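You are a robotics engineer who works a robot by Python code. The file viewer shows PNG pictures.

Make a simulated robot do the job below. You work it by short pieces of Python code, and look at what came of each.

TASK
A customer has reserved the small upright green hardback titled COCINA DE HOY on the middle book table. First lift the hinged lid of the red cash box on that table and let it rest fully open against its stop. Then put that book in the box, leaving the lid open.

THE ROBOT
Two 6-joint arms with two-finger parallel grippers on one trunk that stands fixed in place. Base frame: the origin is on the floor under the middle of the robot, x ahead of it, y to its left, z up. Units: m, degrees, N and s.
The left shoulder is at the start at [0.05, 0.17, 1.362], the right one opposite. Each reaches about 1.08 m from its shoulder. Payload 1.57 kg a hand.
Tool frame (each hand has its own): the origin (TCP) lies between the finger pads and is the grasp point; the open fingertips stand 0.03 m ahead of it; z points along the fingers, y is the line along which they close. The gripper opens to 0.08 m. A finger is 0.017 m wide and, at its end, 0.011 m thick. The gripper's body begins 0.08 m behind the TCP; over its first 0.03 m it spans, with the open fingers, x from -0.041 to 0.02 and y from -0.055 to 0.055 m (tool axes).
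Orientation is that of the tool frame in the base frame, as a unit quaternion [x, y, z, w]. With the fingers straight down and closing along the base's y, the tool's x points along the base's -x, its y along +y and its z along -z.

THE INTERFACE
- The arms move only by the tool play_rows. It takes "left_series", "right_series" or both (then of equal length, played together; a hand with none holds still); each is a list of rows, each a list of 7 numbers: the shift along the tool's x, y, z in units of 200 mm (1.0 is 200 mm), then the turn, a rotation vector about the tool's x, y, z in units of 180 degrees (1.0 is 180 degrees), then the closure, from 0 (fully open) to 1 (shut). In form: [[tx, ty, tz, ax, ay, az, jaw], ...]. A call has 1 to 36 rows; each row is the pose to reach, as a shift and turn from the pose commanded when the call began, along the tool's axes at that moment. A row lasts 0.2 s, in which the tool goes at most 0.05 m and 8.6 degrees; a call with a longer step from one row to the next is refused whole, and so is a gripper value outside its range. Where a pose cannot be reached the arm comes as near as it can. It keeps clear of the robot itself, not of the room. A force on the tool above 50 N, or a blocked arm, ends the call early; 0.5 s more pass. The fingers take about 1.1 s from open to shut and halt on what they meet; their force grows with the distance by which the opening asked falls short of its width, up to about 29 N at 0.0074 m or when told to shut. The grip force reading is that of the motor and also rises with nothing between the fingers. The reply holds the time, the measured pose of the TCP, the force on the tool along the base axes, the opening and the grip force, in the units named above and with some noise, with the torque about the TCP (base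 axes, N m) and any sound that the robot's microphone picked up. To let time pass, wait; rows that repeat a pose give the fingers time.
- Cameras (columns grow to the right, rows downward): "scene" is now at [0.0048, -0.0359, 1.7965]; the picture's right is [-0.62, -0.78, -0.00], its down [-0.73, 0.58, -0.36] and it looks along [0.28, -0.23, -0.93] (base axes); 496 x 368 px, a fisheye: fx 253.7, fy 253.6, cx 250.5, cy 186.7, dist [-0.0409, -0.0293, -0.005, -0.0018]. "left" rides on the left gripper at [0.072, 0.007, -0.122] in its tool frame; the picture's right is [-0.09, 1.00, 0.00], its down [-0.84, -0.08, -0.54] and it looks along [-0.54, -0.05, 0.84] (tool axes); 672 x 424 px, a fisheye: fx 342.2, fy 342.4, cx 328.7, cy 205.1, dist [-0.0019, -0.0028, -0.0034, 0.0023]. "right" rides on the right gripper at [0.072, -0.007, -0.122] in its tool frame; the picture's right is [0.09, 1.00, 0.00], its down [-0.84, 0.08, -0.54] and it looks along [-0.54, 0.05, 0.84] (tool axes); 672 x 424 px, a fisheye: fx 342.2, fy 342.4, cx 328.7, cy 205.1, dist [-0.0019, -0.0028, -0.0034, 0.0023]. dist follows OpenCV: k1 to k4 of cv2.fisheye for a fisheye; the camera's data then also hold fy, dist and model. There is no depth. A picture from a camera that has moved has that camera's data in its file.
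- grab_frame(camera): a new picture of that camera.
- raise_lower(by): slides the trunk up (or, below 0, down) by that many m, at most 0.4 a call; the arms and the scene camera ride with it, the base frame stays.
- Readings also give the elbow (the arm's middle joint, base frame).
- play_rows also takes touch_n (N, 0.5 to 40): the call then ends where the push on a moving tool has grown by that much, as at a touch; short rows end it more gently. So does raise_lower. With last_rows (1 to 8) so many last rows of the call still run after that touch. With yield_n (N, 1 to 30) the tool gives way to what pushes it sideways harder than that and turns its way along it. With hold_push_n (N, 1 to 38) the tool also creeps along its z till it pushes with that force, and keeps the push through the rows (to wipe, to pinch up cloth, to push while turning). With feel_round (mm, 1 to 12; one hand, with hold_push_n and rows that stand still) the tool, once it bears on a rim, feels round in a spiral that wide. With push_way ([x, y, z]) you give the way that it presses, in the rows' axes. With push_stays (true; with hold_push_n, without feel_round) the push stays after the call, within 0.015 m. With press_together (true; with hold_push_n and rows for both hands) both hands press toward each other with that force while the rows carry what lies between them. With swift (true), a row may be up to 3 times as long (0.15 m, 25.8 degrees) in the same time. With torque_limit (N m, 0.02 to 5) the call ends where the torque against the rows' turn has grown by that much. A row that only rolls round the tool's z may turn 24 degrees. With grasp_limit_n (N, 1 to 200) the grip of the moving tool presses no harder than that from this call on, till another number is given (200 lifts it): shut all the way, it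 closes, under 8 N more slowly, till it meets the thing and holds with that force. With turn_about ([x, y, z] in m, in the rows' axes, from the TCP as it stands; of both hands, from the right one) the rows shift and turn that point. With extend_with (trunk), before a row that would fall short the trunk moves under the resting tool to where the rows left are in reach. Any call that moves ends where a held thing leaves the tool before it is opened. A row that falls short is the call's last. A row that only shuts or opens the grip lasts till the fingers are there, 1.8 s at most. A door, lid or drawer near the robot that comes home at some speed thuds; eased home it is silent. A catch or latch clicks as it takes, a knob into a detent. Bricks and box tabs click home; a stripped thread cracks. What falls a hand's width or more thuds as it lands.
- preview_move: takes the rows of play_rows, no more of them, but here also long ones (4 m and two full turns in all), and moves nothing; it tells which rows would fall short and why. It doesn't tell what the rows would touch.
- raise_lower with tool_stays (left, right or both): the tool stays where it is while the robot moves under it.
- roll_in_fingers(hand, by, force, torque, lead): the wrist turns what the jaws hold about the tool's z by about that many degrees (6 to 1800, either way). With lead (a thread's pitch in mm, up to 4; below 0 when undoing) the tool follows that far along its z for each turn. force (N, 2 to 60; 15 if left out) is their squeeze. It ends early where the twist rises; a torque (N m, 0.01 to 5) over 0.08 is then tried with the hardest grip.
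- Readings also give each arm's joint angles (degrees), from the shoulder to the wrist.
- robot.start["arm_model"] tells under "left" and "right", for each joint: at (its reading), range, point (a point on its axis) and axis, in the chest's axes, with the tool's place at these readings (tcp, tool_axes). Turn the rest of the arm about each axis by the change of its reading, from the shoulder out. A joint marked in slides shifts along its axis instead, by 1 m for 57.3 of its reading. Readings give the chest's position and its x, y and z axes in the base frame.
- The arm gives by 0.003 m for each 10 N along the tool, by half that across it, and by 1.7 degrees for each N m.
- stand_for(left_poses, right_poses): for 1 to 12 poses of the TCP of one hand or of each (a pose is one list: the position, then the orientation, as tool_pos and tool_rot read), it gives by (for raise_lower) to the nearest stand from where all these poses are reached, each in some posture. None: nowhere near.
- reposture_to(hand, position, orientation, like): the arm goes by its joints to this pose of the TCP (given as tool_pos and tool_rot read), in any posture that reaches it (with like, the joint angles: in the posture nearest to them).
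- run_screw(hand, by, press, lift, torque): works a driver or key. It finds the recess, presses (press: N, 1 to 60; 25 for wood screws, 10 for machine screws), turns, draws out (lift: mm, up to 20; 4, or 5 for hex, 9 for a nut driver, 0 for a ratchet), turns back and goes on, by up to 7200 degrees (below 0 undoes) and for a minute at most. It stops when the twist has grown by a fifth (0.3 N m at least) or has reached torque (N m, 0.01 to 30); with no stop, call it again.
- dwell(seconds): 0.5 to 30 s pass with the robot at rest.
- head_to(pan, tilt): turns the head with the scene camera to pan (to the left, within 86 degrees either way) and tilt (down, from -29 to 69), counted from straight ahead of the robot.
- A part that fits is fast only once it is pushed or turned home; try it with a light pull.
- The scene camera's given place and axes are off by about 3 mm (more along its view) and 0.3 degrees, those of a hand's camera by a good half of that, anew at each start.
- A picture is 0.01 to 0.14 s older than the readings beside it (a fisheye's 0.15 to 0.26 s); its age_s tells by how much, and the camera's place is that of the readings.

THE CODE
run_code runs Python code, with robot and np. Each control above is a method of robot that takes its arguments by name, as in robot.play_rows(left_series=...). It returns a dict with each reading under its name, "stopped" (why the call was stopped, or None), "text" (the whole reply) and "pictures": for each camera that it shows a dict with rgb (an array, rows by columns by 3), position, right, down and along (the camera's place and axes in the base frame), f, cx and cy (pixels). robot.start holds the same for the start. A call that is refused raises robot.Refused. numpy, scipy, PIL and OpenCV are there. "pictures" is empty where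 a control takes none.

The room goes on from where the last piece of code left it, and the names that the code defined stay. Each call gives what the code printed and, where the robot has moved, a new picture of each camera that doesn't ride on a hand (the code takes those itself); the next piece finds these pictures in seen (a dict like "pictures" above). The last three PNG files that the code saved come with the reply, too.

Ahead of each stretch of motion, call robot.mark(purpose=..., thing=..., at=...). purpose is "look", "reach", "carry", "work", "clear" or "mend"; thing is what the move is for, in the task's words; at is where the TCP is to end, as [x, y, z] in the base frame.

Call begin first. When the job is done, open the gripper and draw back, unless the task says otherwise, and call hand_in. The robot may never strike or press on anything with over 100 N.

Request:
begin()

```text
The code runs in /workdir/runs/start0.
t: 0.0
left_tool_pos: [0.7929, 0.1696, 1.1408]
left_tool_rot: [0.0, 1.0, 0.0, -0.001]
left_ft_force: [-0.3, 0.2, -0.2]
left_ft_torque: [0.03, -0.04, -0.05]
left_grip_width: 0.0798
left_grip_force: 0.1
left_joint angles: [0.0, 0.0, 9.3, 10.3, 0.0, -90.0, 0.0]
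left_elbow: [0.6928, 0.1727, 1.361]
right_tool_pos: [0.5701, -0.59, 1.1405]
right_tool_rot: [0.0, 1.0, 0.0, -0.001]
right_ft_force: [0.1, 0.3, 0.3]
right_ft_torque: [0.02, -0.01, -0.01]
right_grip_width: 0.0798
right_grip_force: 0.2
right_joint angles: [38.9, 0.0, 7.0, 8.2, 0.0, -90.0, -38.9]
right_elbow: [0.4874, -0.5269, 1.3628]
trunk travel left (down, up): [-0.867, 0.103]
chest position: [0.0021, -0.0006, 1.3608]
chest axes: [[1.0, 0.0, -0.0006], [0.0, 1.0, 0.0006], [0.0006, -0.0006, 1.0]]
head pan, tilt: [-38.6, 68.8]
at 0 s; pictures: scene
```

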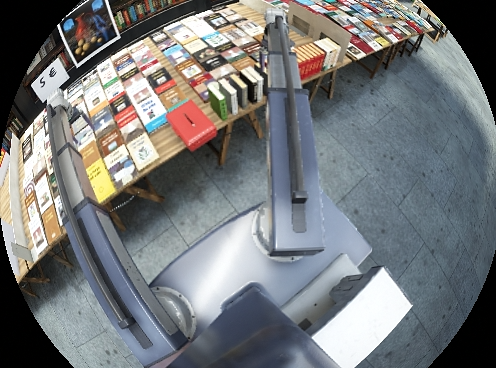

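```python
from PIL import Image
import cv2, json
print(robot.start.keys())
print(robot.start['arm_model'])
def save(p,name,scale=1,crop=None):
    im=Image.fromarray(p['rgb'])
    if crop: im=im.crop(crop)
    im=im.resize((int(im.width*scale),int(im.height*scale)),Image.BICUBIC)
    im.save(name)
P0={}
for c in ['scene','left','right']:
    r=robot.grab_frame(camera=c)
    P0[c]=r['pictures'][c]
    print({k:v for k,v in P0[c].items() if k!='rgb'})
    save(P0[c],c+'.png',2 if c!='scene' else 3)
```

```text
dict_keys(['stopped', 'text', 't', 'left_tool_pos', 'left_tool_rot', 'left_ft_force', 'left_ft_torque', 'left_grip_width', 'left_grip_force', 'left_joint angles', 'left_elbow', 'right_tool_pos', 'right_tool_rot', 'right_ft_force', 'right_ft_torque', 'right_grip_width', 'right_grip_force', 'right_joint angles', 'right_elbow', 'trunk travel left (down, up)', 'chest position', 'chest axes', 'head pan, tilt', 'pictures', 'arm_model'])
{'left': {'at': [0.0, 0.0, 9.29, 10.33, 0.0, -90.0, 0.0], 'range': [[-107.0, 107.0], [0.0, 0.0], [0.0, 14.0], [0.0, 14.0], [-164.0, 164.0], [-115.0, 115.0], [-172.0, 172.0]], 'point': [[0.0492, 0.1707, -0.1094], [0.0491, 0.1708, 0.0006], [0.4913, 0.1708, 0.0009], [0.6917, 0.1708, 0.001], [0.6917, 0.1708, 0.001], [0.7917, 0.1708, 0.0011], [0.7917, 0.1708, -0.0639]], 'axis': [[-0.0006, 0.0006, 1.0], [0.0, 0.0, 0.0], [1.0, 0.0, 0.0007], [1.0, 0.0, 0.0007], [-1.0, 0.0, -0.0007], [0.0, -1.0, 0.0005], [-0.0006, 0.0005, 1.0]], 'slides': [False, False, True, True, False, False, False], 'tcp': [0.7918, 0.1707, -0.2189], 'tool_axes': [[-1.0, 0.0, -0.0006], [0.0, 1.0, -0.0005], [0.0006, -0.0005, -1.0]]}, 'right': {'at': [38.94, 0.0, 7.0, 8.23, 0.0, -90.0, -38.94], 'range': [[-107.0, 107.0], [0.0, 0.0], [0.0, 14.0], [0.0, 14.0], [-164.0, 164.0], [-115.0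, 115.0], [-172.0, 172.0]], 'point': [[0.0492, -0.1693, -0.1092], [0.0491, -0.1692, 0.0008], [0.3619, -0.4219, 0.0012], [0.4893, -0.5248, 0.0013], [0.4893, -0.5248, 0.0013], [0.5671, -0.5877, 0.0014], [0.5671, -0.5877, -0.0636]], 'axis': [[0.0006, -0.0006, -1.0], [0.0, 0.0, 0.0], [0.7779, -0.6285, 0.0009], [0.7779, -0.6285, 0.0009], [0.7779, -0.6285, 0.0009], [-0.6284, -0.7779, 0.0001], [0.0006, -0.0006, -1.0]], 'slides': [False, False, True, True, False, False, False], 'tcp': [0.5672, -0.5878, -0.2186], 'tool_axes': [[-1.0, 0.0, -0.0006], [0.0, 1.0, -0.0006], [0.0006, -0.0006, -1.0]]}}
{'position': array([ 0.0048, -0.0359,  1.7965]), 'right': array([-6.243e-01, -7.812e-01, -1.000e-04]), 'down': array([-0.7284,  0.582 , -0.3615]), 'along': array([ 0.2825, -0.2257, -0.9324]), 'f': 253.7, 'cx': 250.5, 'cy': 186.7, 'fy': 253.6, 'dist': array([-0.0409, -0.0293, -0.005 , -0.0018]), 'model': 'fisheye', 'age_s': 0.171}
{'position': array([0.7224, 0.175 , 1.2625]), 'right': array([0.0923, 0.9957, 0.0011]), 'down': array([ 0.8372, -0.0781,  0.5412]), 'along': array([ 0.539 , -0.0491, -0.8409]), 'f': 342.2, 'cx': 328.7, 'cy': 205.1, 'fy': 342.4, 'dist': array([-0.0019, -0.0028, -0.0034,  0.0023]), 'model': 'fisheye', 'age_s': 0.247}
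{'position': array([ 0.4967, -0.5955,  1.2614]), 'right': array([-9.080e-02,  9.958e-01,  1.000e-04]), 'down': array([0.838 , 0.0763, 0.5403]), 'along': array([ 0.5382,  0.0492, -0.8414]), 'f': 342.2, 'cx': 328.7, 'cy': 205.1, 'fy': 342.4, 'dist': array([-0.0019, -0.0028, -0.0034,  0.0023]), 'model': 'fisheye', 'age_s': 0.245}
at 0 s; pictures: scene.png, left.png, right.png
```

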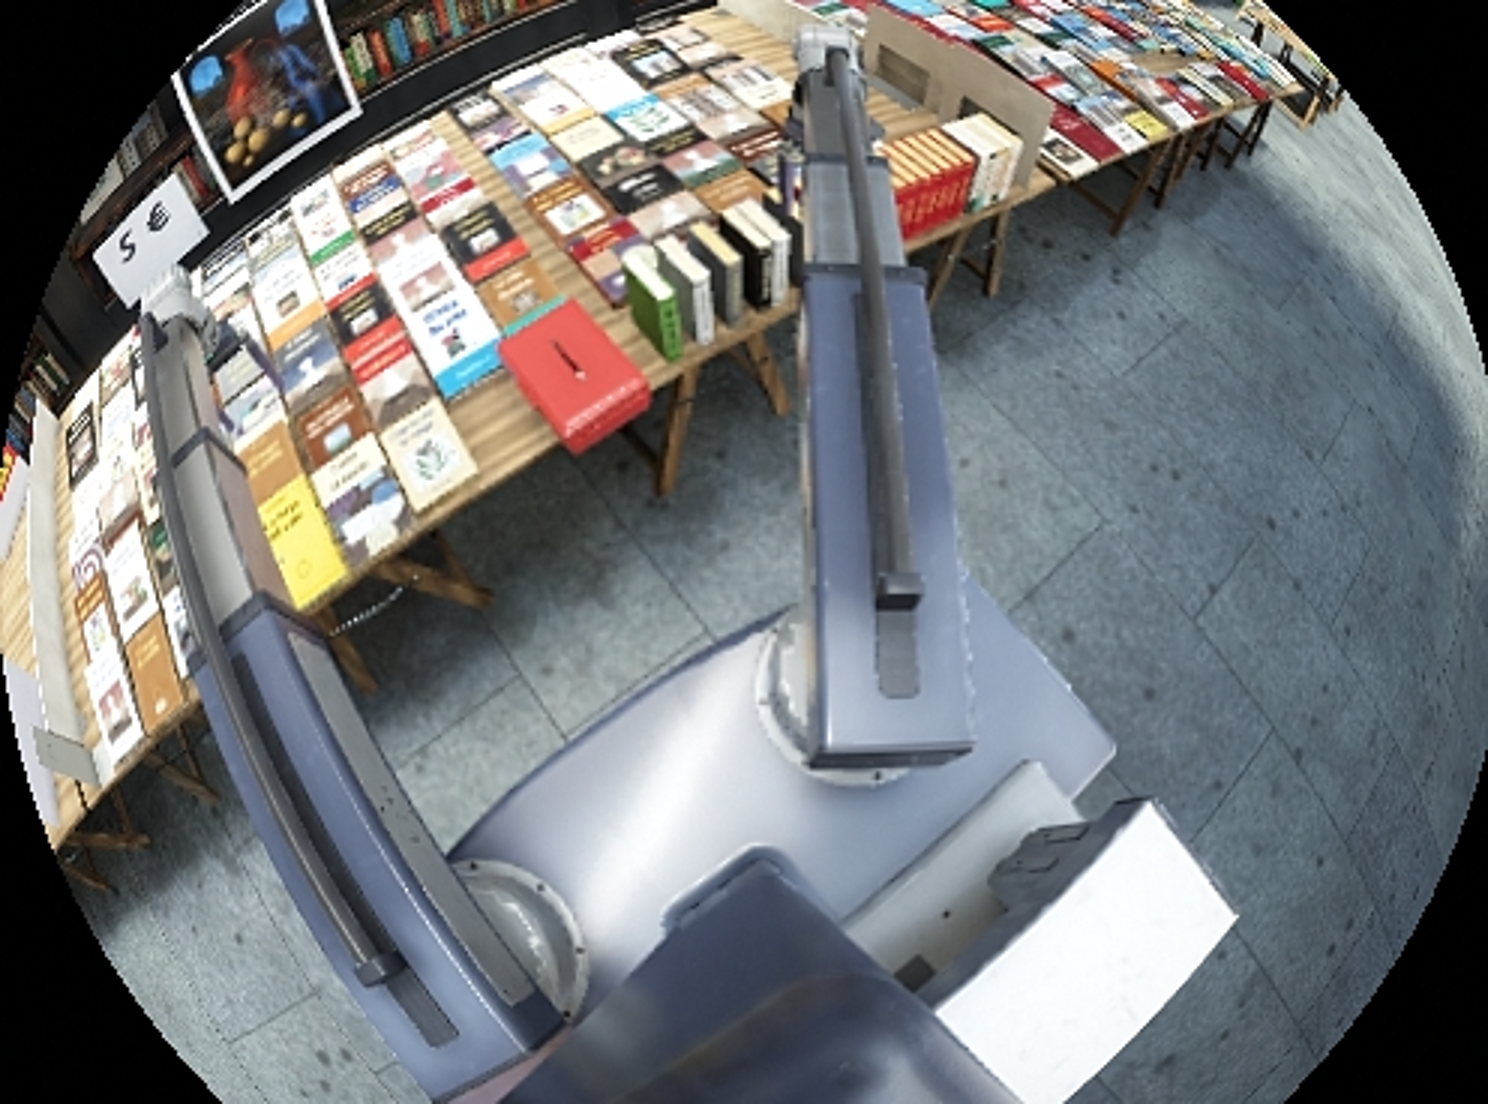

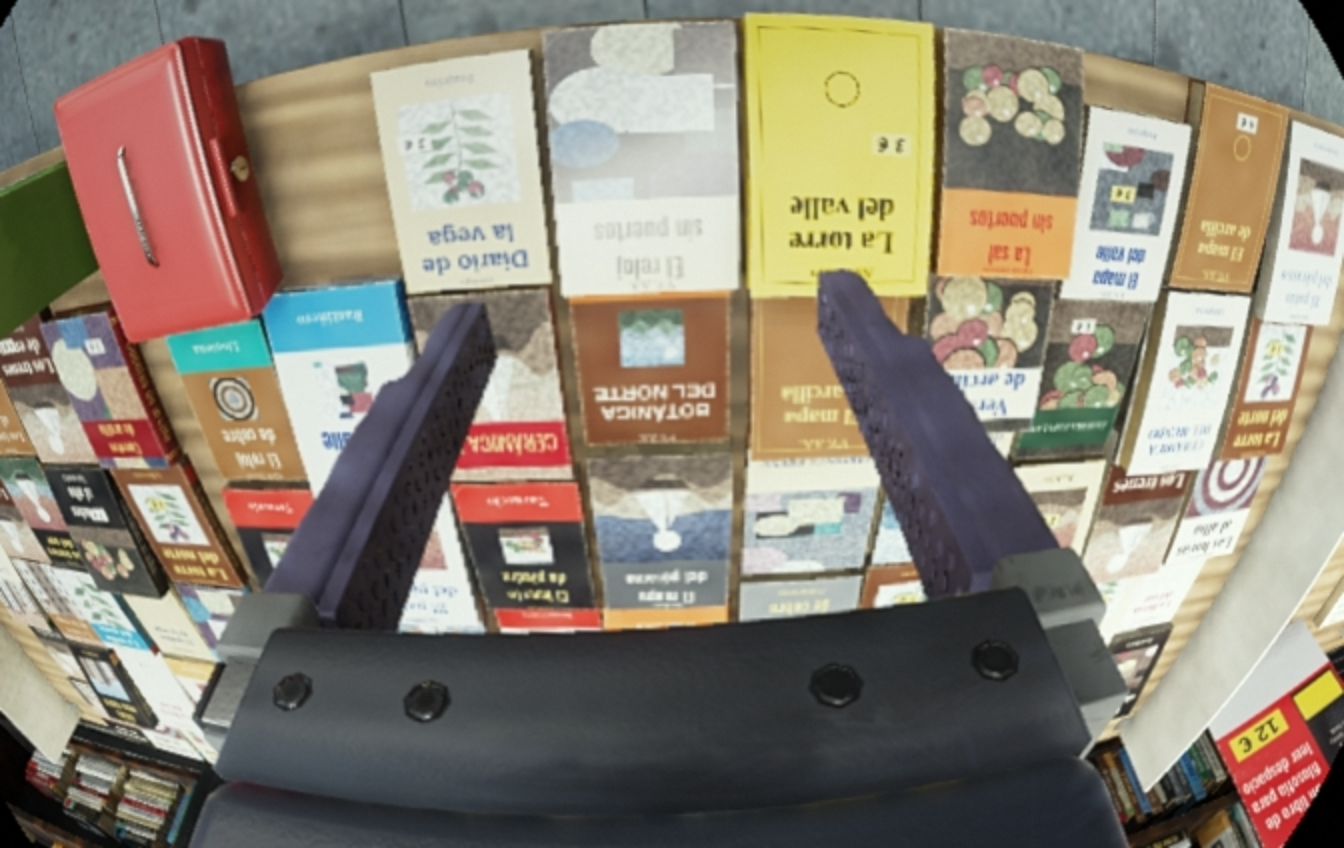

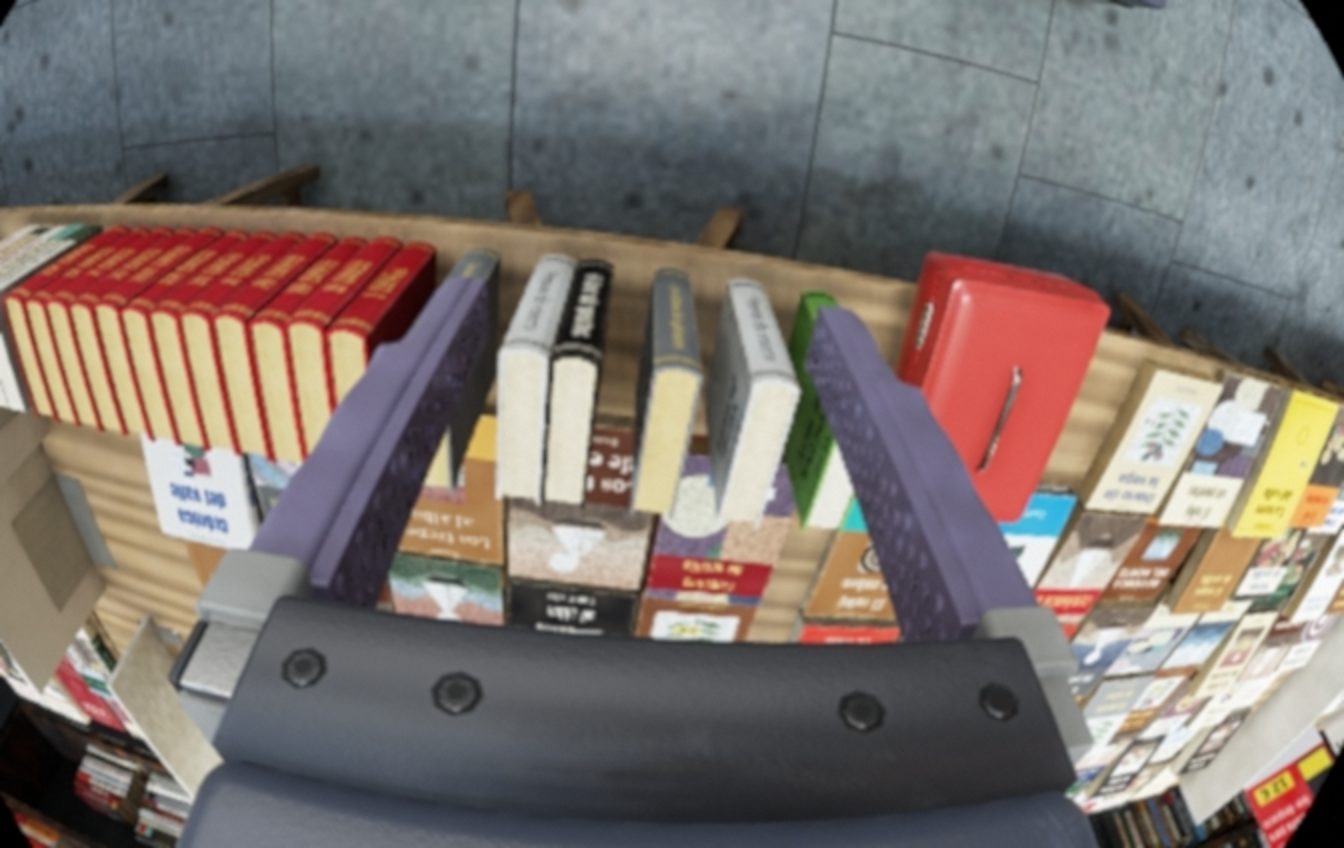

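```python
from scipy.spatial.transform import Rotation as Rot
def KD(p):
    return np.array([[p['f'],0,p['cx']],[0,p['fy'],p['cy']],[0,0,1.]]), np.array(p['dist'],float).reshape(4,1)
def Rc(p): return np.stack([p['right'],p['down'],p['along']],1)
def ray(p,uv):
    K,D=KD(p)
    x=(uv[0]-K[0,2])/K[0,0]; y=(uv[1]-K[1,2])/K[1,1]
    td=np.hypot(x,y); th=td; k=D.ravel()
    for _ in range(20):
        f=th*(1+k[0]*th**2+k[1]*th**4+k[2]*th**6+k[3]*th**8)-td
        df=1+3*k[0]*th**2+5*k[1]*th**4+7*k[2]*th**6+9*k[3]*th**8
        th-=f/df
    d=np.array([np.sin(th)*x/max(td,1e-9),np.sin(th)*y/max(td,1e-9),np.cos(th)])
    d=Rc(p)@d
    return np.array(p['position'],float), d/np.linalg.norm(d)
def proj(p,X):
    X=np.atleast_2d(X).astype(float)
    c=(X-np.array(p['position']))@Rc(p)
    r=np.hypot(c[:,0],c[:,1]); th=np.arctan2(r,c[:,2]); k=np.array(p['dist'])
    td=th*(1+k[0]*th**2+k[1]*th**4+k[2]*th**6+k[3]*th**8)
    s=td/np.maximum(r,1e-9)
    return np.stack([p['cx']+p['f']*c[:,0]*s,p['cy']+p['fy']*c[:,1]*s],1)
def onz(p,uv,z):
    o,d=ray(p,uv); return o+d*(z-o[2])/d[2]
def tri(obs):
    A=np.zeros((3,3));b=np.zeros(3)
    for p,uv in obs:
        o,d=ray(p,uv); M=np.eye(3)-np.outer(d,d); A+=M;b+=M@o
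    X=np.linalg.solve(A,b)
    return X,[np.round(proj(p,X)[0]-np.array(uv),1) for p,uv in obs]
from PIL import ImageDraw
def zoom(p,name,box,s=6,grid=10,pts=None,lines=None):
    x0,y0,x1,y1=box
    im=Image.fromarray(p['rgb']).crop(box).resize(((x1-x0)*s,(y1-y0)*s),Image.BICUBIC)
    d=ImageDraw.Draw(im)
    T=lambda u,v:((u-x0+.5)*s,(v-y0+.5)*s)
    if grid:
        for x in range((x0//grid+1)*grid,x1,grid):
            X=T(x,0)[0]; d.line([X,0,X,8],fill=(0,255,255)); d.text((X+2,8),str(x),fill=(0,255,255))
        for y in range((y0//grid+1)*grid,y1,grid):
            Y=T(0,y)[1]; d.line([0,Y,8,Y],fill=(0,255,255)); d.text((10,Y-5),str(y),fill=(0,255,255))
            for x in range((x0//grid+1)*grid,x1,grid):
                X=T(x,0)[0]; d.point([(X,Y),(X+1,Y),(X,Y+1),(X+1,Y+1)],fill=(0,255,255))
    if pts is not None:
        for uv in proj(p,pts):
            X,Y=T(*uv); d.ellipse([X-3,Y-3,X+3,Y+3],outline=(0,255,0))
    if lines is not None:
        for a,b in lines:
            uv=proj(p,np.linspace(a,b,20)); d.line([T(*q) for q in uv],fill=(0,255,0))
    im.save(name)
def avg(cam,n=6):
    ps=[robot.grab_frame(camera=cam)['pictures'][cam] for _ in range(n)]
    p=dict(ps[-1]); p['rgb']=np.mean([q['rgb'].astype(float) for q in ps],0).round().astype(np.uint8)
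    for k in ['position','right','down','along']: p[k]=np.mean([q[k] for q in ps],0)
    return p
np.set_printoptions(precision=4,suppress=True)
for c in P0: P0[c]=avg(c,5)
zoom(P0['scene'],'a.png',(155,65,265,160),10)
zoom(P0['left'],'b.png',(0,5,165,185),6)
zoom(P0['right'],'c.png',(340,110,570,280),6)
```

```text
at 0 s; pictures: a.png, b.png, c.png
```

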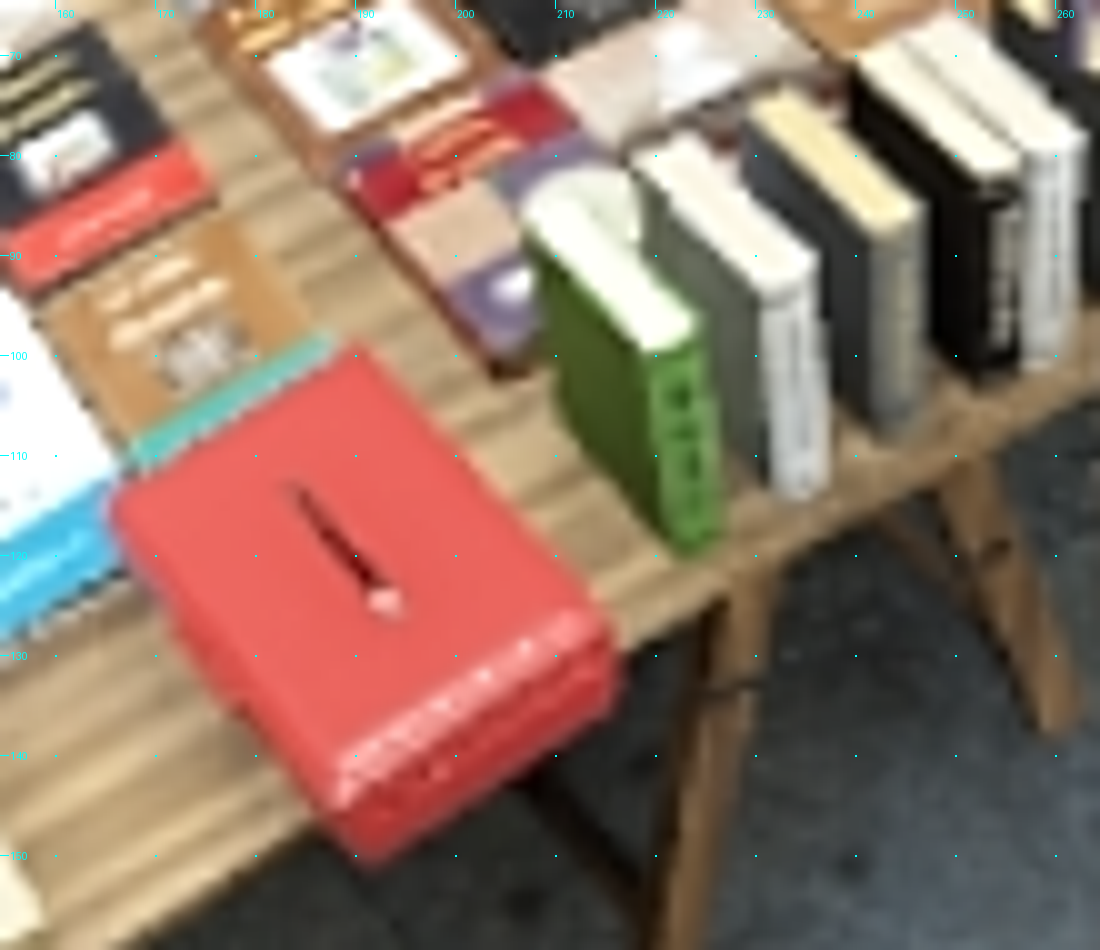

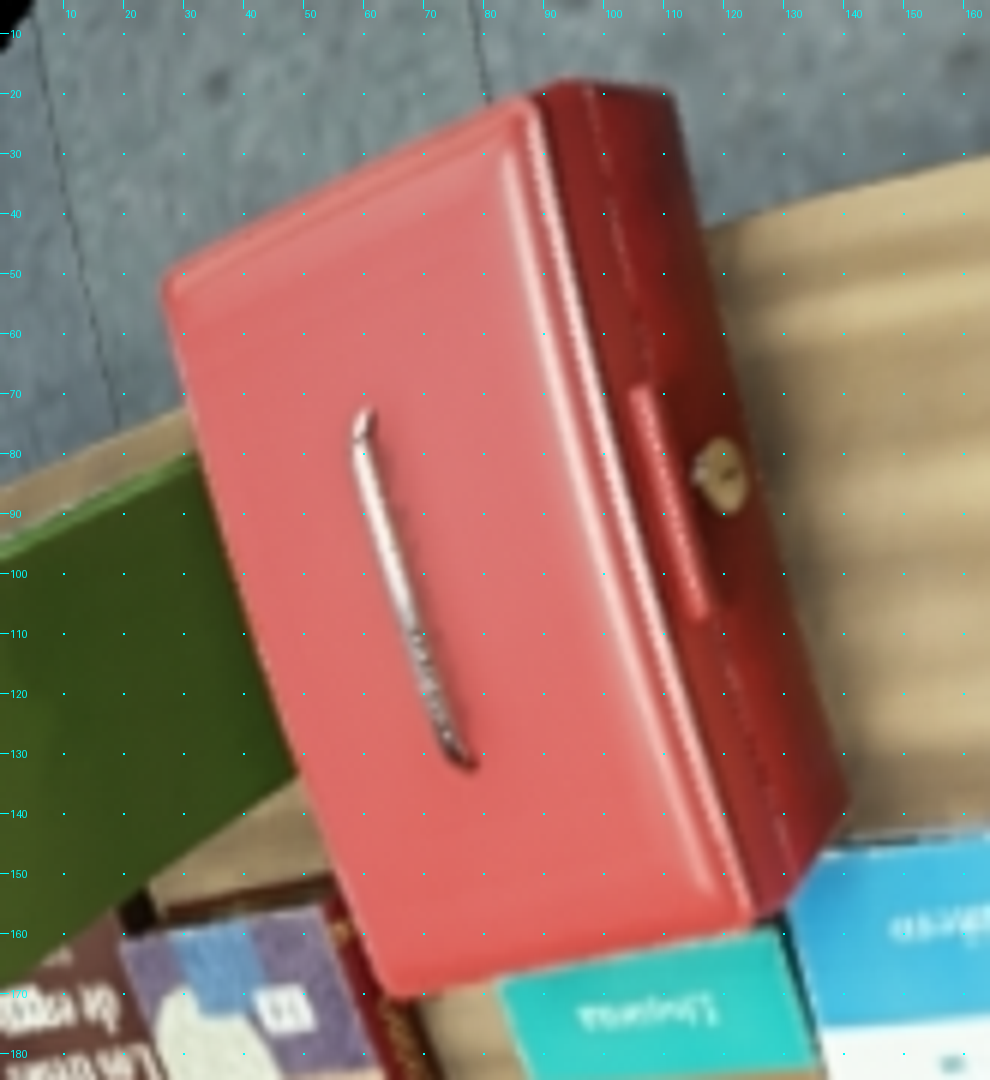

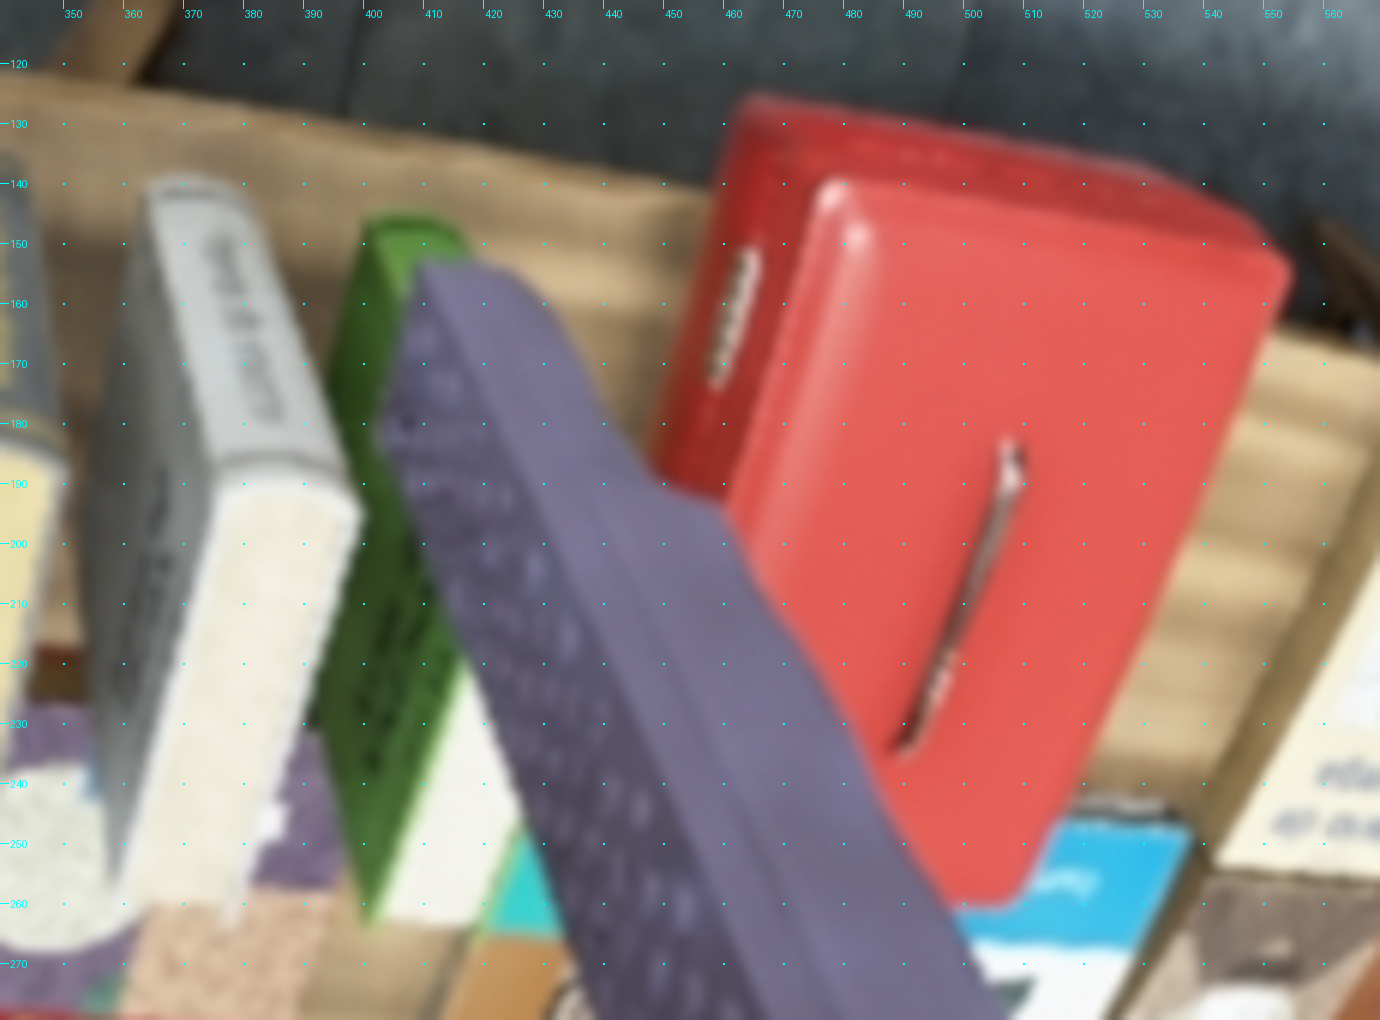

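```python
S,L,R=P0['scene'],P0['left'],P0['right']
print('handle near',tri([(S,(194,125.5)),(L,(61,73)),(R,(507.5,183))]))
print('handle far',tri([(S,(183.5,113)),(L,(78,132)),(R,(490,235))]))
print('top near +y',tri([(S,(188,145)),(L,(88,21)),(R,(554,154))]))
print('top near -y',tri([(S,(215,126)),(L,(26.5,50)),(R,(477,140))]))
print('top far +y',tri([(S,(165,114)),(L,(124,158)),(R,(508,261))]))
print('top far -y',tri([(S,(190,98.5)),(L,(64,171))]))
print('bot near +y',tri([(S,(191,151.5)),(L,(112,20)),(R,(531,137))]))
print('bot near -y',tri([(S,(216,135)),(R,(463,125))]))
print('blue book corner',tri([(L,(201,141)),(R,(538,247))]))
print('book spine bottom',tri([(S,(224,120)),(R,(409,145))]))
print('book top far -y',tri([(S,(211,83)),(R,(400.5,264))]))
print('book top far +y',tri([(S,(206.5,86)),(R,(419,265))]))
print('grey top far -y',tri([(S,(223,78)),(R,(358,261))]))
print('grey top far +y',tri([(S,(218,80)),(R,(378,262))]))
print('grey top near',tri([(S,(234,93)),(R,(388,188))]))
print('grey bottom near',tri([(S,(235,114)),(R,(371,139))]))
```

```text
handle near (array([ 0.7232, -0.2655,  0.7994]), [array([1.2, 0.3]), array([1. , 1.1]), array([1.9, 1.8])])
handle far (array([ 0.8301, -0.2641,  0.8022]), [array([ 0.6, -0.1]), array([0.9, 0.3]), array([0.9, 0.7])])
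top near +y (array([ 0.6563, -0.1848,  0.7928]), [array([ 0.8, -0.5]), array([ 1.8, -0.2]), array([1.2, 0.5])])
top near -y (array([ 0.6564, -0.3451,  0.7947]), [array([1.2, 0.1]), array([1.1, 1.2]), array([2.6, 1.3])])
top far +y (array([ 0.8982, -0.1871,  0.7958]), [array([0.9, 0.2]), array([1.1, 1.5]), array([1.2, 0.7])])
top far -y (array([ 0.8944, -0.3385,  0.8039]), [array([ 0., -0.]), array([ 0.1, -0.1])])
bot near +y (array([ 0.6604, -0.189 ,  0.7165]), [array([ 1.2, -0.2]), array([ 1.9, -0.8]), array([1.3, 2.2])])
bot near -y (array([ 0.6629, -0.3391,  0.7092]), [array([0.5, 0.3]), array([0.5, 1.7])])
blue book corner (array([ 0.9096, -0.0648,  0.7302]), [array([ 0.1, -0.7]), array([-0.2,  0.5])])
book spine bottom (array([ 0.7179, -0.4293,  0.7025]), [array([0.6, 0.4]), array([0.6, 2.3])])
book top far -y (array([ 0.8431, -0.4525,  0.8785]), [array([0.3, 0.5]), array([-0.1,  2.1])])
book top far +y (array([ 0.8406, -0.423 ,  0.8799]), [array([0.2, 0.3]), array([-0.1,  1.3])])
grey top far -y (array([ 0.8363, -0.5203,  0.8796]), [array([0., 0.]), array([0. , 0.1])])
grey top far +y (array([ 0.8356, -0.4902,  0.8828]), [array([0.2, 0.3]), array([-0. ,  1.3])])
grey top near (array([ 0.7092, -0.4984,  0.8801]), [array([0.2, 0.2]), array([0.2, 1.3])])
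grey bottom near (array([ 0.7143, -0.4996,  0.7015]), [array([0.6, 0.4]), array([0.6, 2.1])])
at 0 s; pictures: none, as the robot has not moved
```

```python
for rows in ([[0,0,0.1,0,0,0,0]],[[0,0,0.25*i,0,0,0,0] for i in range(1,6)],[[0,0,1.5,0,0,0,0]]):
    r=robot.preview_move(left_series=rows); print(r['text']); print()
r=robot.preview_move(left_series=[[0,0,1.0,0,0,0,0]],right_series=[[0,0,1.0,0,0,0,0]]); print(r)
print(robot.stand_for(left_poses=[[0.777,-0.265,0.83,0,1,0,0]]))
print(robot.stand_for(right_poses=[[0.777,-0.265,0.83,0,1,0,0]]))
print([m for m in dir(robot) if not m.startswith('_')])
```

```text
left hand would fall short: row 1 (row 1: the arm can't take that pose from this posture; short by 0.02 m and 0.0 degrees; no clear posture reaches the last pose from here; with extend_with the robot looks for a place from which the rows are in reach)

left hand would fall short: row 1, 2, 3, 4, 5 (row 1: the arm can't take that pose from this posture; short by 0.049 m and 0.0 degrees; the last pose is in reach with the trunk moved by -0.25 m; with extend_with the robot looks for a place from which the rows are in reach)

left hand would fall short: row 1 (row 1: the arm can't take that pose from this posture; short by 0.299 m and 0.0 degrees; the last pose is in reach with the trunk moved by -0.3 m; with extend_with the robot looks for a place from which the rows are in reach)

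{'stopped': None, 'text': "left hand would fall short: row 1 (row 1: the arm can't take that pose from this posture; short by 0.199 m and 0.0 degrees; the last pose is in reach with the trunk moved by -0.2 m; with extend_with the robot looks for a place from which the rows are in reach)\nright hand would fall short: row 1 (row 1: the arm can't take that pose from this posture; short by 0.199 m and 0.0 degrees; the last pose is in reach with the trunk moved by -0.2 m; with extend_with the robot looks for a place from which the rows are in reach)", 'left hand would fall short': "row 1 (row 1: the arm can't take that pose from this posture; short by 0.199 m and 0.0 degrees; the last pose is in reach with the trunk moved by -0.2 m; with extend_with the robot looks for a place from which the rows are in reach)", 'right hand would fall short': "row 1 (row 1: the arm can't take that pose from this posture; short by 0.199 m and 0.0 degrees; the last pose is in reach with the trunk moved by -0.2 m; with extend_with the robot looks for a place from which the rows are in reach)", 'pictures': {}}
{'stopped': None, 'text': 'by: None', 'by': None, 'pictures': {}}
{'stopped': None, 'text': 'by: None', 'by': None, 'pictures': {}}
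['Refused', 'start']
at 0 s; pictures: scene
```

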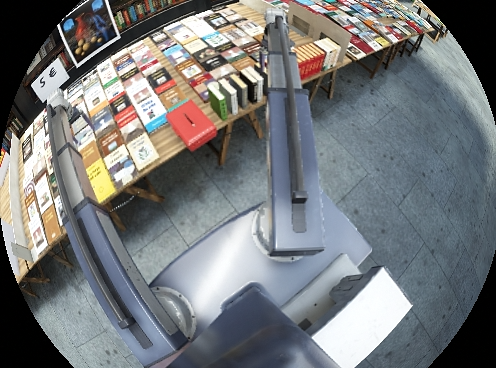

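```python
def ony(p,uv,y):
    o,d=ray(p,uv); return o+d*(y-o[1])/d[1]
def onx(p,uv,x):
    o,d=ray(p,uv); return o+d*(x-o[0])/d[0]
for uv in [(97,19),(102.5,46),(107,66),(119,113),(126,137),(130,151)]: print('seam',ony(L,uv,-0.185))
for uv in [(104.5,69),(115,107.5)]: print('lip root top',ony(L,uv,-0.185))
for uv in [(108.5,69),(118.5,107)]: print('lip outer',ony(L,uv,-0.178))
print('lock',ony(L,(120,84),-0.181),ony(L,(119.5,77),-0.181),ony(L,(121,90),-0.181))
for uv in [(112,21),(117,43),(135,117),(141,138)]: print('bottom',ony(L,uv,-0.185))
for uv in [(465,151),(459,174)]: print('hinge',ony(R,uv,-0.347))
for uv in [(120,42),(160,31)]: print('edge',onz(L,uv,0.71))
for uv in [(370,125),(450,140),(560,166),(200,108)]: print('edge',onz(R,uv,0.71))
for uv in [(220,127.5),(180,150),(260,106)]: print('edge',onz(S,uv,0.71))
zoom(L,'a.png',(90,55,140,120),16,grid=5)
zoom(L,'b.png',(90,120,580,340),3,grid=20,pts=None)
```

```text
seam [ 0.6556 -0.185   0.7724]
seam [ 0.7029 -0.185   0.7721]
seam [ 0.7379 -0.185   0.7723]
seam [ 0.8213 -0.185   0.7738]
seam [ 0.8654 -0.185   0.7748]
seam [ 0.8914 -0.185   0.7765]
lip root top [ 0.7411 -0.185   0.7812]
lip root top [ 0.809  -0.185   0.7805]
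lip outer [ 0.7432 -0.178   0.7797]
lip outer [ 0.8098 -0.178   0.7798]
lock [ 0.7758 -0.181   0.7534] [ 0.764  -0.181   0.7496] [ 0.7862 -0.181   0.7551]
bottom [ 0.6637 -0.185   0.7295]
bottom [ 0.705  -0.185   0.7276]
bottom [ 0.8448 -0.185   0.7291]
bottom [ 0.8862 -0.185   0.7301]
hinge [ 0.6906 -0.347   0.757 ]
hinge [ 0.7337 -0.347   0.7591]
edge [ 0.7044 -0.1899  0.71  ]
edge [ 0.7072 -0.1053  0.71  ]
edge [ 0.682 -0.508  0.71 ]
edge [ 0.6914 -0.3591  0.71  ]
edge [ 0.7078 -0.0871  0.71  ]
edge [ 0.6708 -0.8032  0.71  ]
edge [ 0.691  -0.3812  0.71  ]
edge [ 0.7129 -0.1444  0.71  ]
edge [ 0.6725 -0.6361  0.71  ]
at 0 s; pictures: a.png, b.png
```

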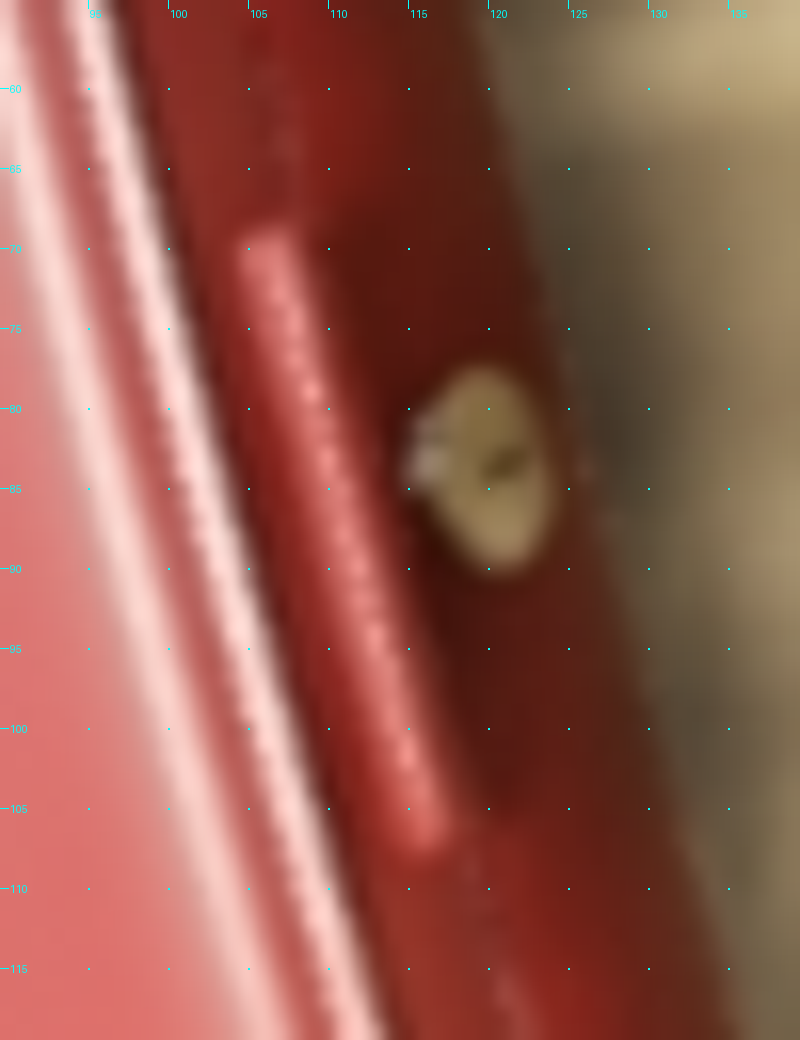

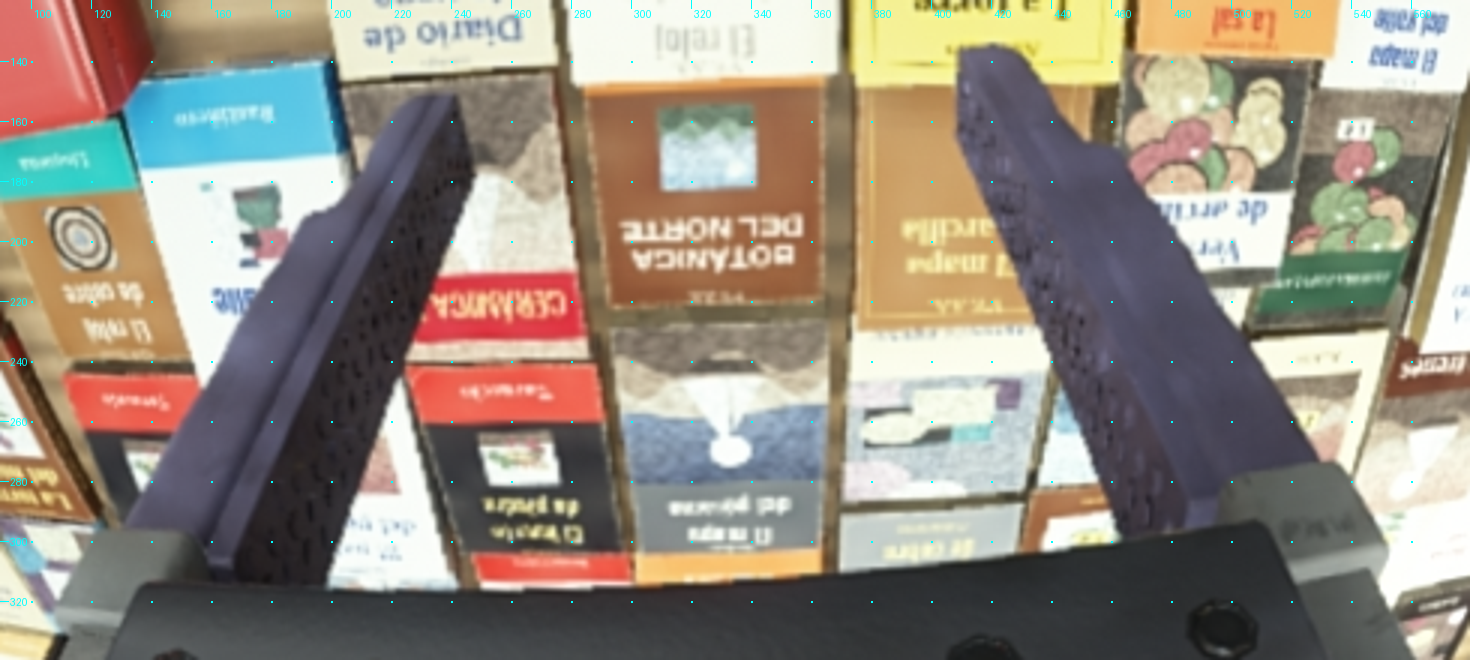

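```python
st=dict(robot.start)
def pose(h,s=None):
    s=s or st
    return np.array(s[h+'_tool_pos'],float), Rot.from_quat(s[h+'_tool_rot']).as_matrix()
for h,P in (('left',L),('right',R)):
    p,Rm=pose(h)
    pts=np.array([[sx*0.0085,sy*0.04,0.03] for sy in(-1,1) for sx in (1,-1)])
    print(h,proj(P,p+pts@Rm.T))
p,Rm=pose('left')
def tool_pt(P,uv,axis,val,p,Rm):
    o,d=ray(P,uv); o=Rm.T@(o-p); d=Rm.T@d
    return o+d*(val-o[axis])/d[axis]
for uv in [(409,135),(408.5,164),(485,286),(460,298),(440,200),(435,228)]: print('pad +y',tool_pt(L,uv,1,0.04,p,Rm))
for uv in [(241.5,151),(247.5,178),(166,305),(197,314)]: print('pad -y',tool_pt(L,uv,1,-0.04,p,Rm))
for uv in [(424,135),(433,141),(446,164),(461,170),(490,220),(525,273)]: print('back +y',tool_pt(L,uv,0,0.007,p,Rm))
SH={'left':np.array([0.0505,0.17]),'right':np.array([0.0505,-0.17])}
def ik(h,p,Rm):
    w=p-0.22*Rm[:,2]; v=w[:2]-SH[h]; yaw=np.arctan2(v[1],v[0]); rad=np.linalg.norm(v)
    M=Rot.from_euler('z',-yaw).as_matrix()@Rm
    d=M[:,2]; pitch=np.arccos(d[0]); roll=np.arctan2(d[1],-d[2])
    M0=Rot.from_euler('x',roll).as_matrix()@Rot.from_euler('y',pitch-np.pi/2).as_matrix()@np.diag([-1,1,-1.])
    Z=M0.T@M; tw=np.arctan2(Z[1,0],Z[0,0])
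    return np.array([np.degrees(yaw),rad,w[2],np.degrees(roll),np.degrees(pitch),np.degrees(tw)])
print(ik('left',*pose('left')),ik('right',*pose('right')))
def Rk(th,psi):
    th,psi=np.radians([th,psi])
    u=np.array([0,-np.sin(th),-np.cos(th)]); ex=np.array([1.,0,0])
    d=np.sin(psi)*ex+np.cos(psi)*u; x=-np.cos(psi)*ex+np.sin(psi)*u
    return np.stack([x,np.cross(d,x),d],1)
for th,psi in [(55,50),(55,40),(50,50),(60,45)]:
    Rm=Rk(th,psi); c=np.array([0.752,-0.183,0.768]); p=c-Rm@np.array([0.0085,0.0325,0.03])
    print(th,psi,p,ik('left',p,Rm))
```

```text
left [[247.8117 150.6276]
 [254.4125 180.7529]
 [411.79   136.6443]
 [411.1708 167.9343]]
right [[245.3493 143.3269]
 [246.1124 174.2788]
 [408.8117 156.8611]
 [402.2434 186.6622]]
pad +y [0.0068 0.04   0.0365]
pad +y [-0.0096  0.04    0.0366]
pad +y [ 0.0061  0.04   -0.0655]
pad +y [-0.0129  0.04   -0.0526]
pad +y [ 0.0036  0.04   -0.0197]
pad +y [-0.0111  0.04   -0.0172]
pad -y [ 0.0128 -0.04    0.0199]
pad -y [-0.0013 -0.04    0.0197]
pad -y [ 0.0133 -0.04   -0.0718]
pad -y [-0.0019 -0.04   -0.0618]
back +y [0.007  0.0474 0.0349]
back +y [0.007  0.0498 0.0267]
back +y [0.007  0.0486 0.0019]
back +y [ 0.007   0.0533 -0.0042]
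back +y [ 0.007   0.0517 -0.0389]
back +y [ 0.007   0.0527 -0.0639]
[-0.0309  0.7428  1.3608 -0.0001 90.1146 -0.0309] [-38.9254   0.6685   1.3605  -0.072   90.0891 -38.9254]
55 50 [ 0.7345 -0.1805  0.8094] [-24.4785   0.5664   0.8905 -23.6946  23.7426 -36.1767]
55 40 [ 0.7392 -0.1783  0.8109] [-21.0178   0.5863   0.9076 -38.9536  34.4032 -21.3518]
50 50 [ 0.7345 -0.1841  0.8095] [-25.4949   0.5711   0.9004 -15.5184  25.392  -40.1821]
60 45 [ 0.7368 -0.1757  0.8098] [-21.6764   0.5711   0.8875 -41.0506  27.9579 -23.1991]
at 0 s; pictures: none, as the robot has not moved
```

```python
from scipy.spatial.transform import Slerp
r=robot.grab_frame(camera='left'); print(r.keys()); print(r['text'])
def upd(r,show=True):
    for k,v in r.items():
        if k!='pictures': st[k]=v
    if show: print(r['text'])
    return r
def to_rows(p0,R0,poses):
    rows=[]
    for p,Rm,w in poses:
        t=R0.T@(p-p0)/0.2; a=Rot.from_matrix(R0.T@Rm).as_rotvec()/np.pi
        rows.append([*map(float,t),*map(float,a),float(np.clip(1-w/0.08,0,1))])
    return rows
def steps(p0,R0,poses):
    m=[0,0]
    for p,Rm,w in poses:
        m[0]=max(m[0],np.linalg.norm(p-p0)); m[1]=max(m[1],np.degrees(Rot.from_matrix(R0.T@Rm).magnitude())); p0,R0=p,Rm
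    return m
def ease(n,a=0.25):
    t=np.linspace(0,1,2001); v=np.minimum(1,np.minimum(t,1-t)/a); v=0.15+0.85*v; s=np.cumsum(v); s=(s-s[0])/(s[-1]-s[0])
    return np.interp(np.arange(1,n+1)/n,t,s)
def glide(p0,R0,p1,R1,w0,w1,dmax=0.04,amax=7.5,nmin=2):
    a=p0-0.22*R0[:,2]; b=p1-0.22*R1[:,2]; b[2]=a[2]
    sl=Slerp([0,1],Rot.from_matrix([R0,R1]))
    for n in range(nmin,37):
        out=[]
        for s in ease(n):
            Rm=sl(min(s,1)).as_matrix(); out.append((a+(b-a)*s+0.22*Rm[:,2],Rm,w0+(w1-w0)*s))
        m=steps(p0,R0,out)
        if m[0]<=dmax and m[1]<=amax: break
    return out
W0=0.068
Rh=Rk(55,45); c=np.array([0.752,-0.183+0.022,0.768]); ph=c-Rh@np.array([0.0085,W0/2,0.03])
p0,R0=pose('left')
path=glide(p0,R0,ph,Rh,0.08,W0)
for q in path: print(q[0],ik('left',q[0],q[1]))
print(ik('left',ph,Rh))
print(robot.preview_move(left_series=to_rows(p0,R0,path))['text'])
```

```text
dict_keys(['stopped', 'text', 'taken', 'pictures'])
taken
[0.7915 0.1586 1.1409] [-0.4596  0.737   1.3608 -1.4186 88.9536 -1.0399]
[0.7889 0.1376 1.1417] [-1.3058  0.7259  1.3608 -4.0733 86.6151 -2.924 ]
[0.7853 0.1068 1.1445] [-2.6075  0.7098  1.3608 -7.8114 82.9208 -5.5657]
[0.7812 0.0699 1.1504] [ -4.2949   0.6905   1.3608 -12.1074  78.0116  -8.5817]
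[0.7772 0.0338 1.159 ] [ -6.0926   0.6716   1.3608 -16.1034  72.695  -11.3631]
[ 0.7731 -0.0007  1.1702] [ -7.9923   0.6534   1.3608 -19.7824  67.0369 -13.8983]
[ 0.7686 -0.0335  1.1838] [ -9.9982   0.636    1.3608 -23.1651  61.0623 -16.2008]
[ 0.7635 -0.0644  1.1996] [-12.1143   0.6194   1.3608 -26.2744  54.7935 -18.2826]
[ 0.7576 -0.0933  1.2174] [-14.3435   0.6038   1.3608 -29.1353  48.2505 -20.1513]
[ 0.7507 -0.1197  1.2368] [-16.6678   0.5891   1.3608 -31.757   41.5096 -21.7932]
[ 0.7443 -0.1395  1.2536] [-18.6335   0.5781   1.3608 -33.7515  35.878  -22.9583]
[ 0.7395 -0.152   1.2654] [-20.001    0.571    1.3608 -35.0497  31.9982 -23.6492]
[ 0.7368 -0.1582  1.2716] [-20.7211   0.5674   1.3608 -35.7124  29.9675 -23.9716]
[-20.7211   0.5674   0.9007 -35.7124  29.9675 -23.9716]
every row is in reach
at 0 s; pictures: scene
```

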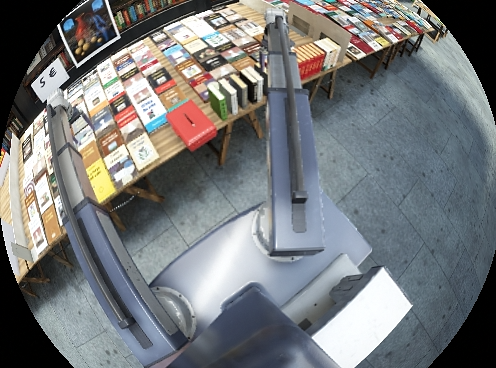

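```python
from scipy.optimize import brentq, least_squares
from scipy.interpolate import PchipInterpolator as PC
BX=dict(x0=0.655,x1=0.898,yf=-0.185,yh=-0.347,zh=0.768,top=0.030,yaw=0.0)
def lidR(al): return Rot.from_euler('z',BX['yaw'],degrees=True).as_matrix()@Rot.from_euler('x',al,degrees=True).as_matrix()
def lidO(): return np.array([BX['x0'],BX['yh'],BX['zh']])
def sweep_pose(al,zw,K):
    A=K['al']; f=lambda k: float(PC(A,K[k])(al))
    w=f('w'); C=lidO()+lidR(al)@np.array([f('x'),f('r'),f('n')])
    def mk(psi):
        Rm=Rot.from_euler('z',BX['yaw'],degrees=True).as_matrix()@Rk(f('th'),psi)
        Rm=Rot.from_rotvec(-np.radians(f('sk'))*lidR(al)[:,1]).as_matrix()@Rm
        return C-Rm@np.array([0.0085,w/2,0.03]),Rm
    def g(psi):
        p,Rm=mk(psi); return p[2]-0.22*Rm[2,2]-zw
    psi=brentq(g,5,130); p,Rm=mk(psi)
    return p,Rm,w,psi
K=dict(al=[0,10,20,35,50,70,90,110],
 x=[0.097,0.097,0.092,0.070,0.050,0.038,0.035,0.035],
 r=[0.164,0.164,0.160,0.145,0.130,0.120,0.118,0.118],
 n=[0,0,0,0,0,0,0,0],
 th=[50,50,49,45,37,20,0,-20],
 sk=[0,0,0,0,2,6,10,10],
 w=[0.068,0.066,0.062,0.056,0.05,0.046,0.046,0.046])
zw=0.90
ps=[]
for al in [0,5,10,15,20,27,35,42,50,60,70,80,90,100,110]:
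    p,Rm,w,psi=sweep_pose(al,zw,K); ps.append((p+[0,0,1.3608-zw],Rm,w)); print(al,p,round(psi,1),ik('left',p,Rm))
print(robot.preview_move(left_series=to_rows(p0,R0,ps))['text'])
```

```text
0 [ 0.7342 -0.1853  0.8105] 50.7 [-25.8381   0.5704   0.9    -13.6819  24.7578 -41.9863]
5 [ 0.7314 -0.1873  0.8231] 57.1 [-28.1558   0.5629   0.9      4.7056  20.53   -59.8694]
10 [ 0.7292 -0.1904  0.8354] 62.8 [-30.409    0.56     0.9     26.8549  19.2086 -81.4583]
15 [ 0.7257 -0.1961  0.8469] 68.1 [ -32.7926    0.5604    0.9      47.5207   20.936  -101.2405]
20 [ 0.7209 -0.2042  0.8573] 72.8 [ -35.2294    0.5634    0.9      62.2082   24.6165 -114.6947]
27 [ 0.7105 -0.2192  0.8695] 78.1 [ -38.6668    0.5695    0.9      74.2846   30.8121 -124.5674]
35 [ 0.6964 -0.2393  0.8797] 82.5 [ -42.283     0.5782    0.9      81.2373   37.2884 -128.2546]
42 [ 0.6854 -0.2568  0.8859] 84.4 [ -44.6604    0.5847    0.9      84.3409   40.6638 -127.6253]
50 [ 0.6749 -0.276   0.8907] 85.3 [ -46.6615    0.5905    0.9      86.3949   42.3875 -124.3465]
60 [ 0.6666 -0.2989  0.8948] 86.2 [ -48.5099    0.5993    0.9      88.0215   43.3118 -117.6696]
70 [ 0.6612 -0.3211  0.897 ] 87.0 [ -49.8855    0.6088    0.9      88.8551   43.2256 -109.0534]
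80 [ 0.6582 -0.3428  0.8975] 87.8 [-50.8482   0.6181   0.9     89.036   42.1027 -99.377 ]
90 [ 0.6567 -0.3645  0.8952] 88.7 [-51.8704   0.6309   0.9     88.111   41.8859 -88.5934]
100 [ 0.6566 -0.3862  0.89  ] 89.1 [-53.1268   0.6491   0.9     86.2143  43.4905 -77.3948]
110 [ 0.6567 -0.407   0.8816] 88.5 [-54.3409   0.6683   0.9     83.2866  45.6295 -65.5389]
left hand would fall short: row 1, 2, 3, 4, 5, 6, 7, 8, 9, 10, 11, 12, 13, 14, 15 (row 1: the arm can't take that pose from this posture; short by 0.379 m and 69.0 degrees; another posture of the arm reaches the last pose; with extend_with the robot looks for a place from which the rows are in reach)
at 0 s; pictures: scene
```

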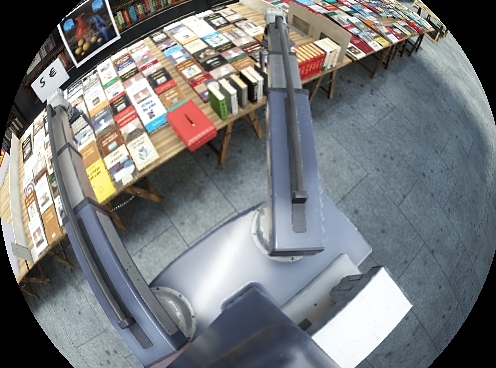

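```python
path=glide(p0,R0,ps[0][0],ps[0][1],0.08,W0)
print(len(path),robot.preview_move(left_series=to_rows(p0,R0,path+ps[1:]))['text'])
```

```text
14 every row is in reach
at 0 s; pictures: scene
```

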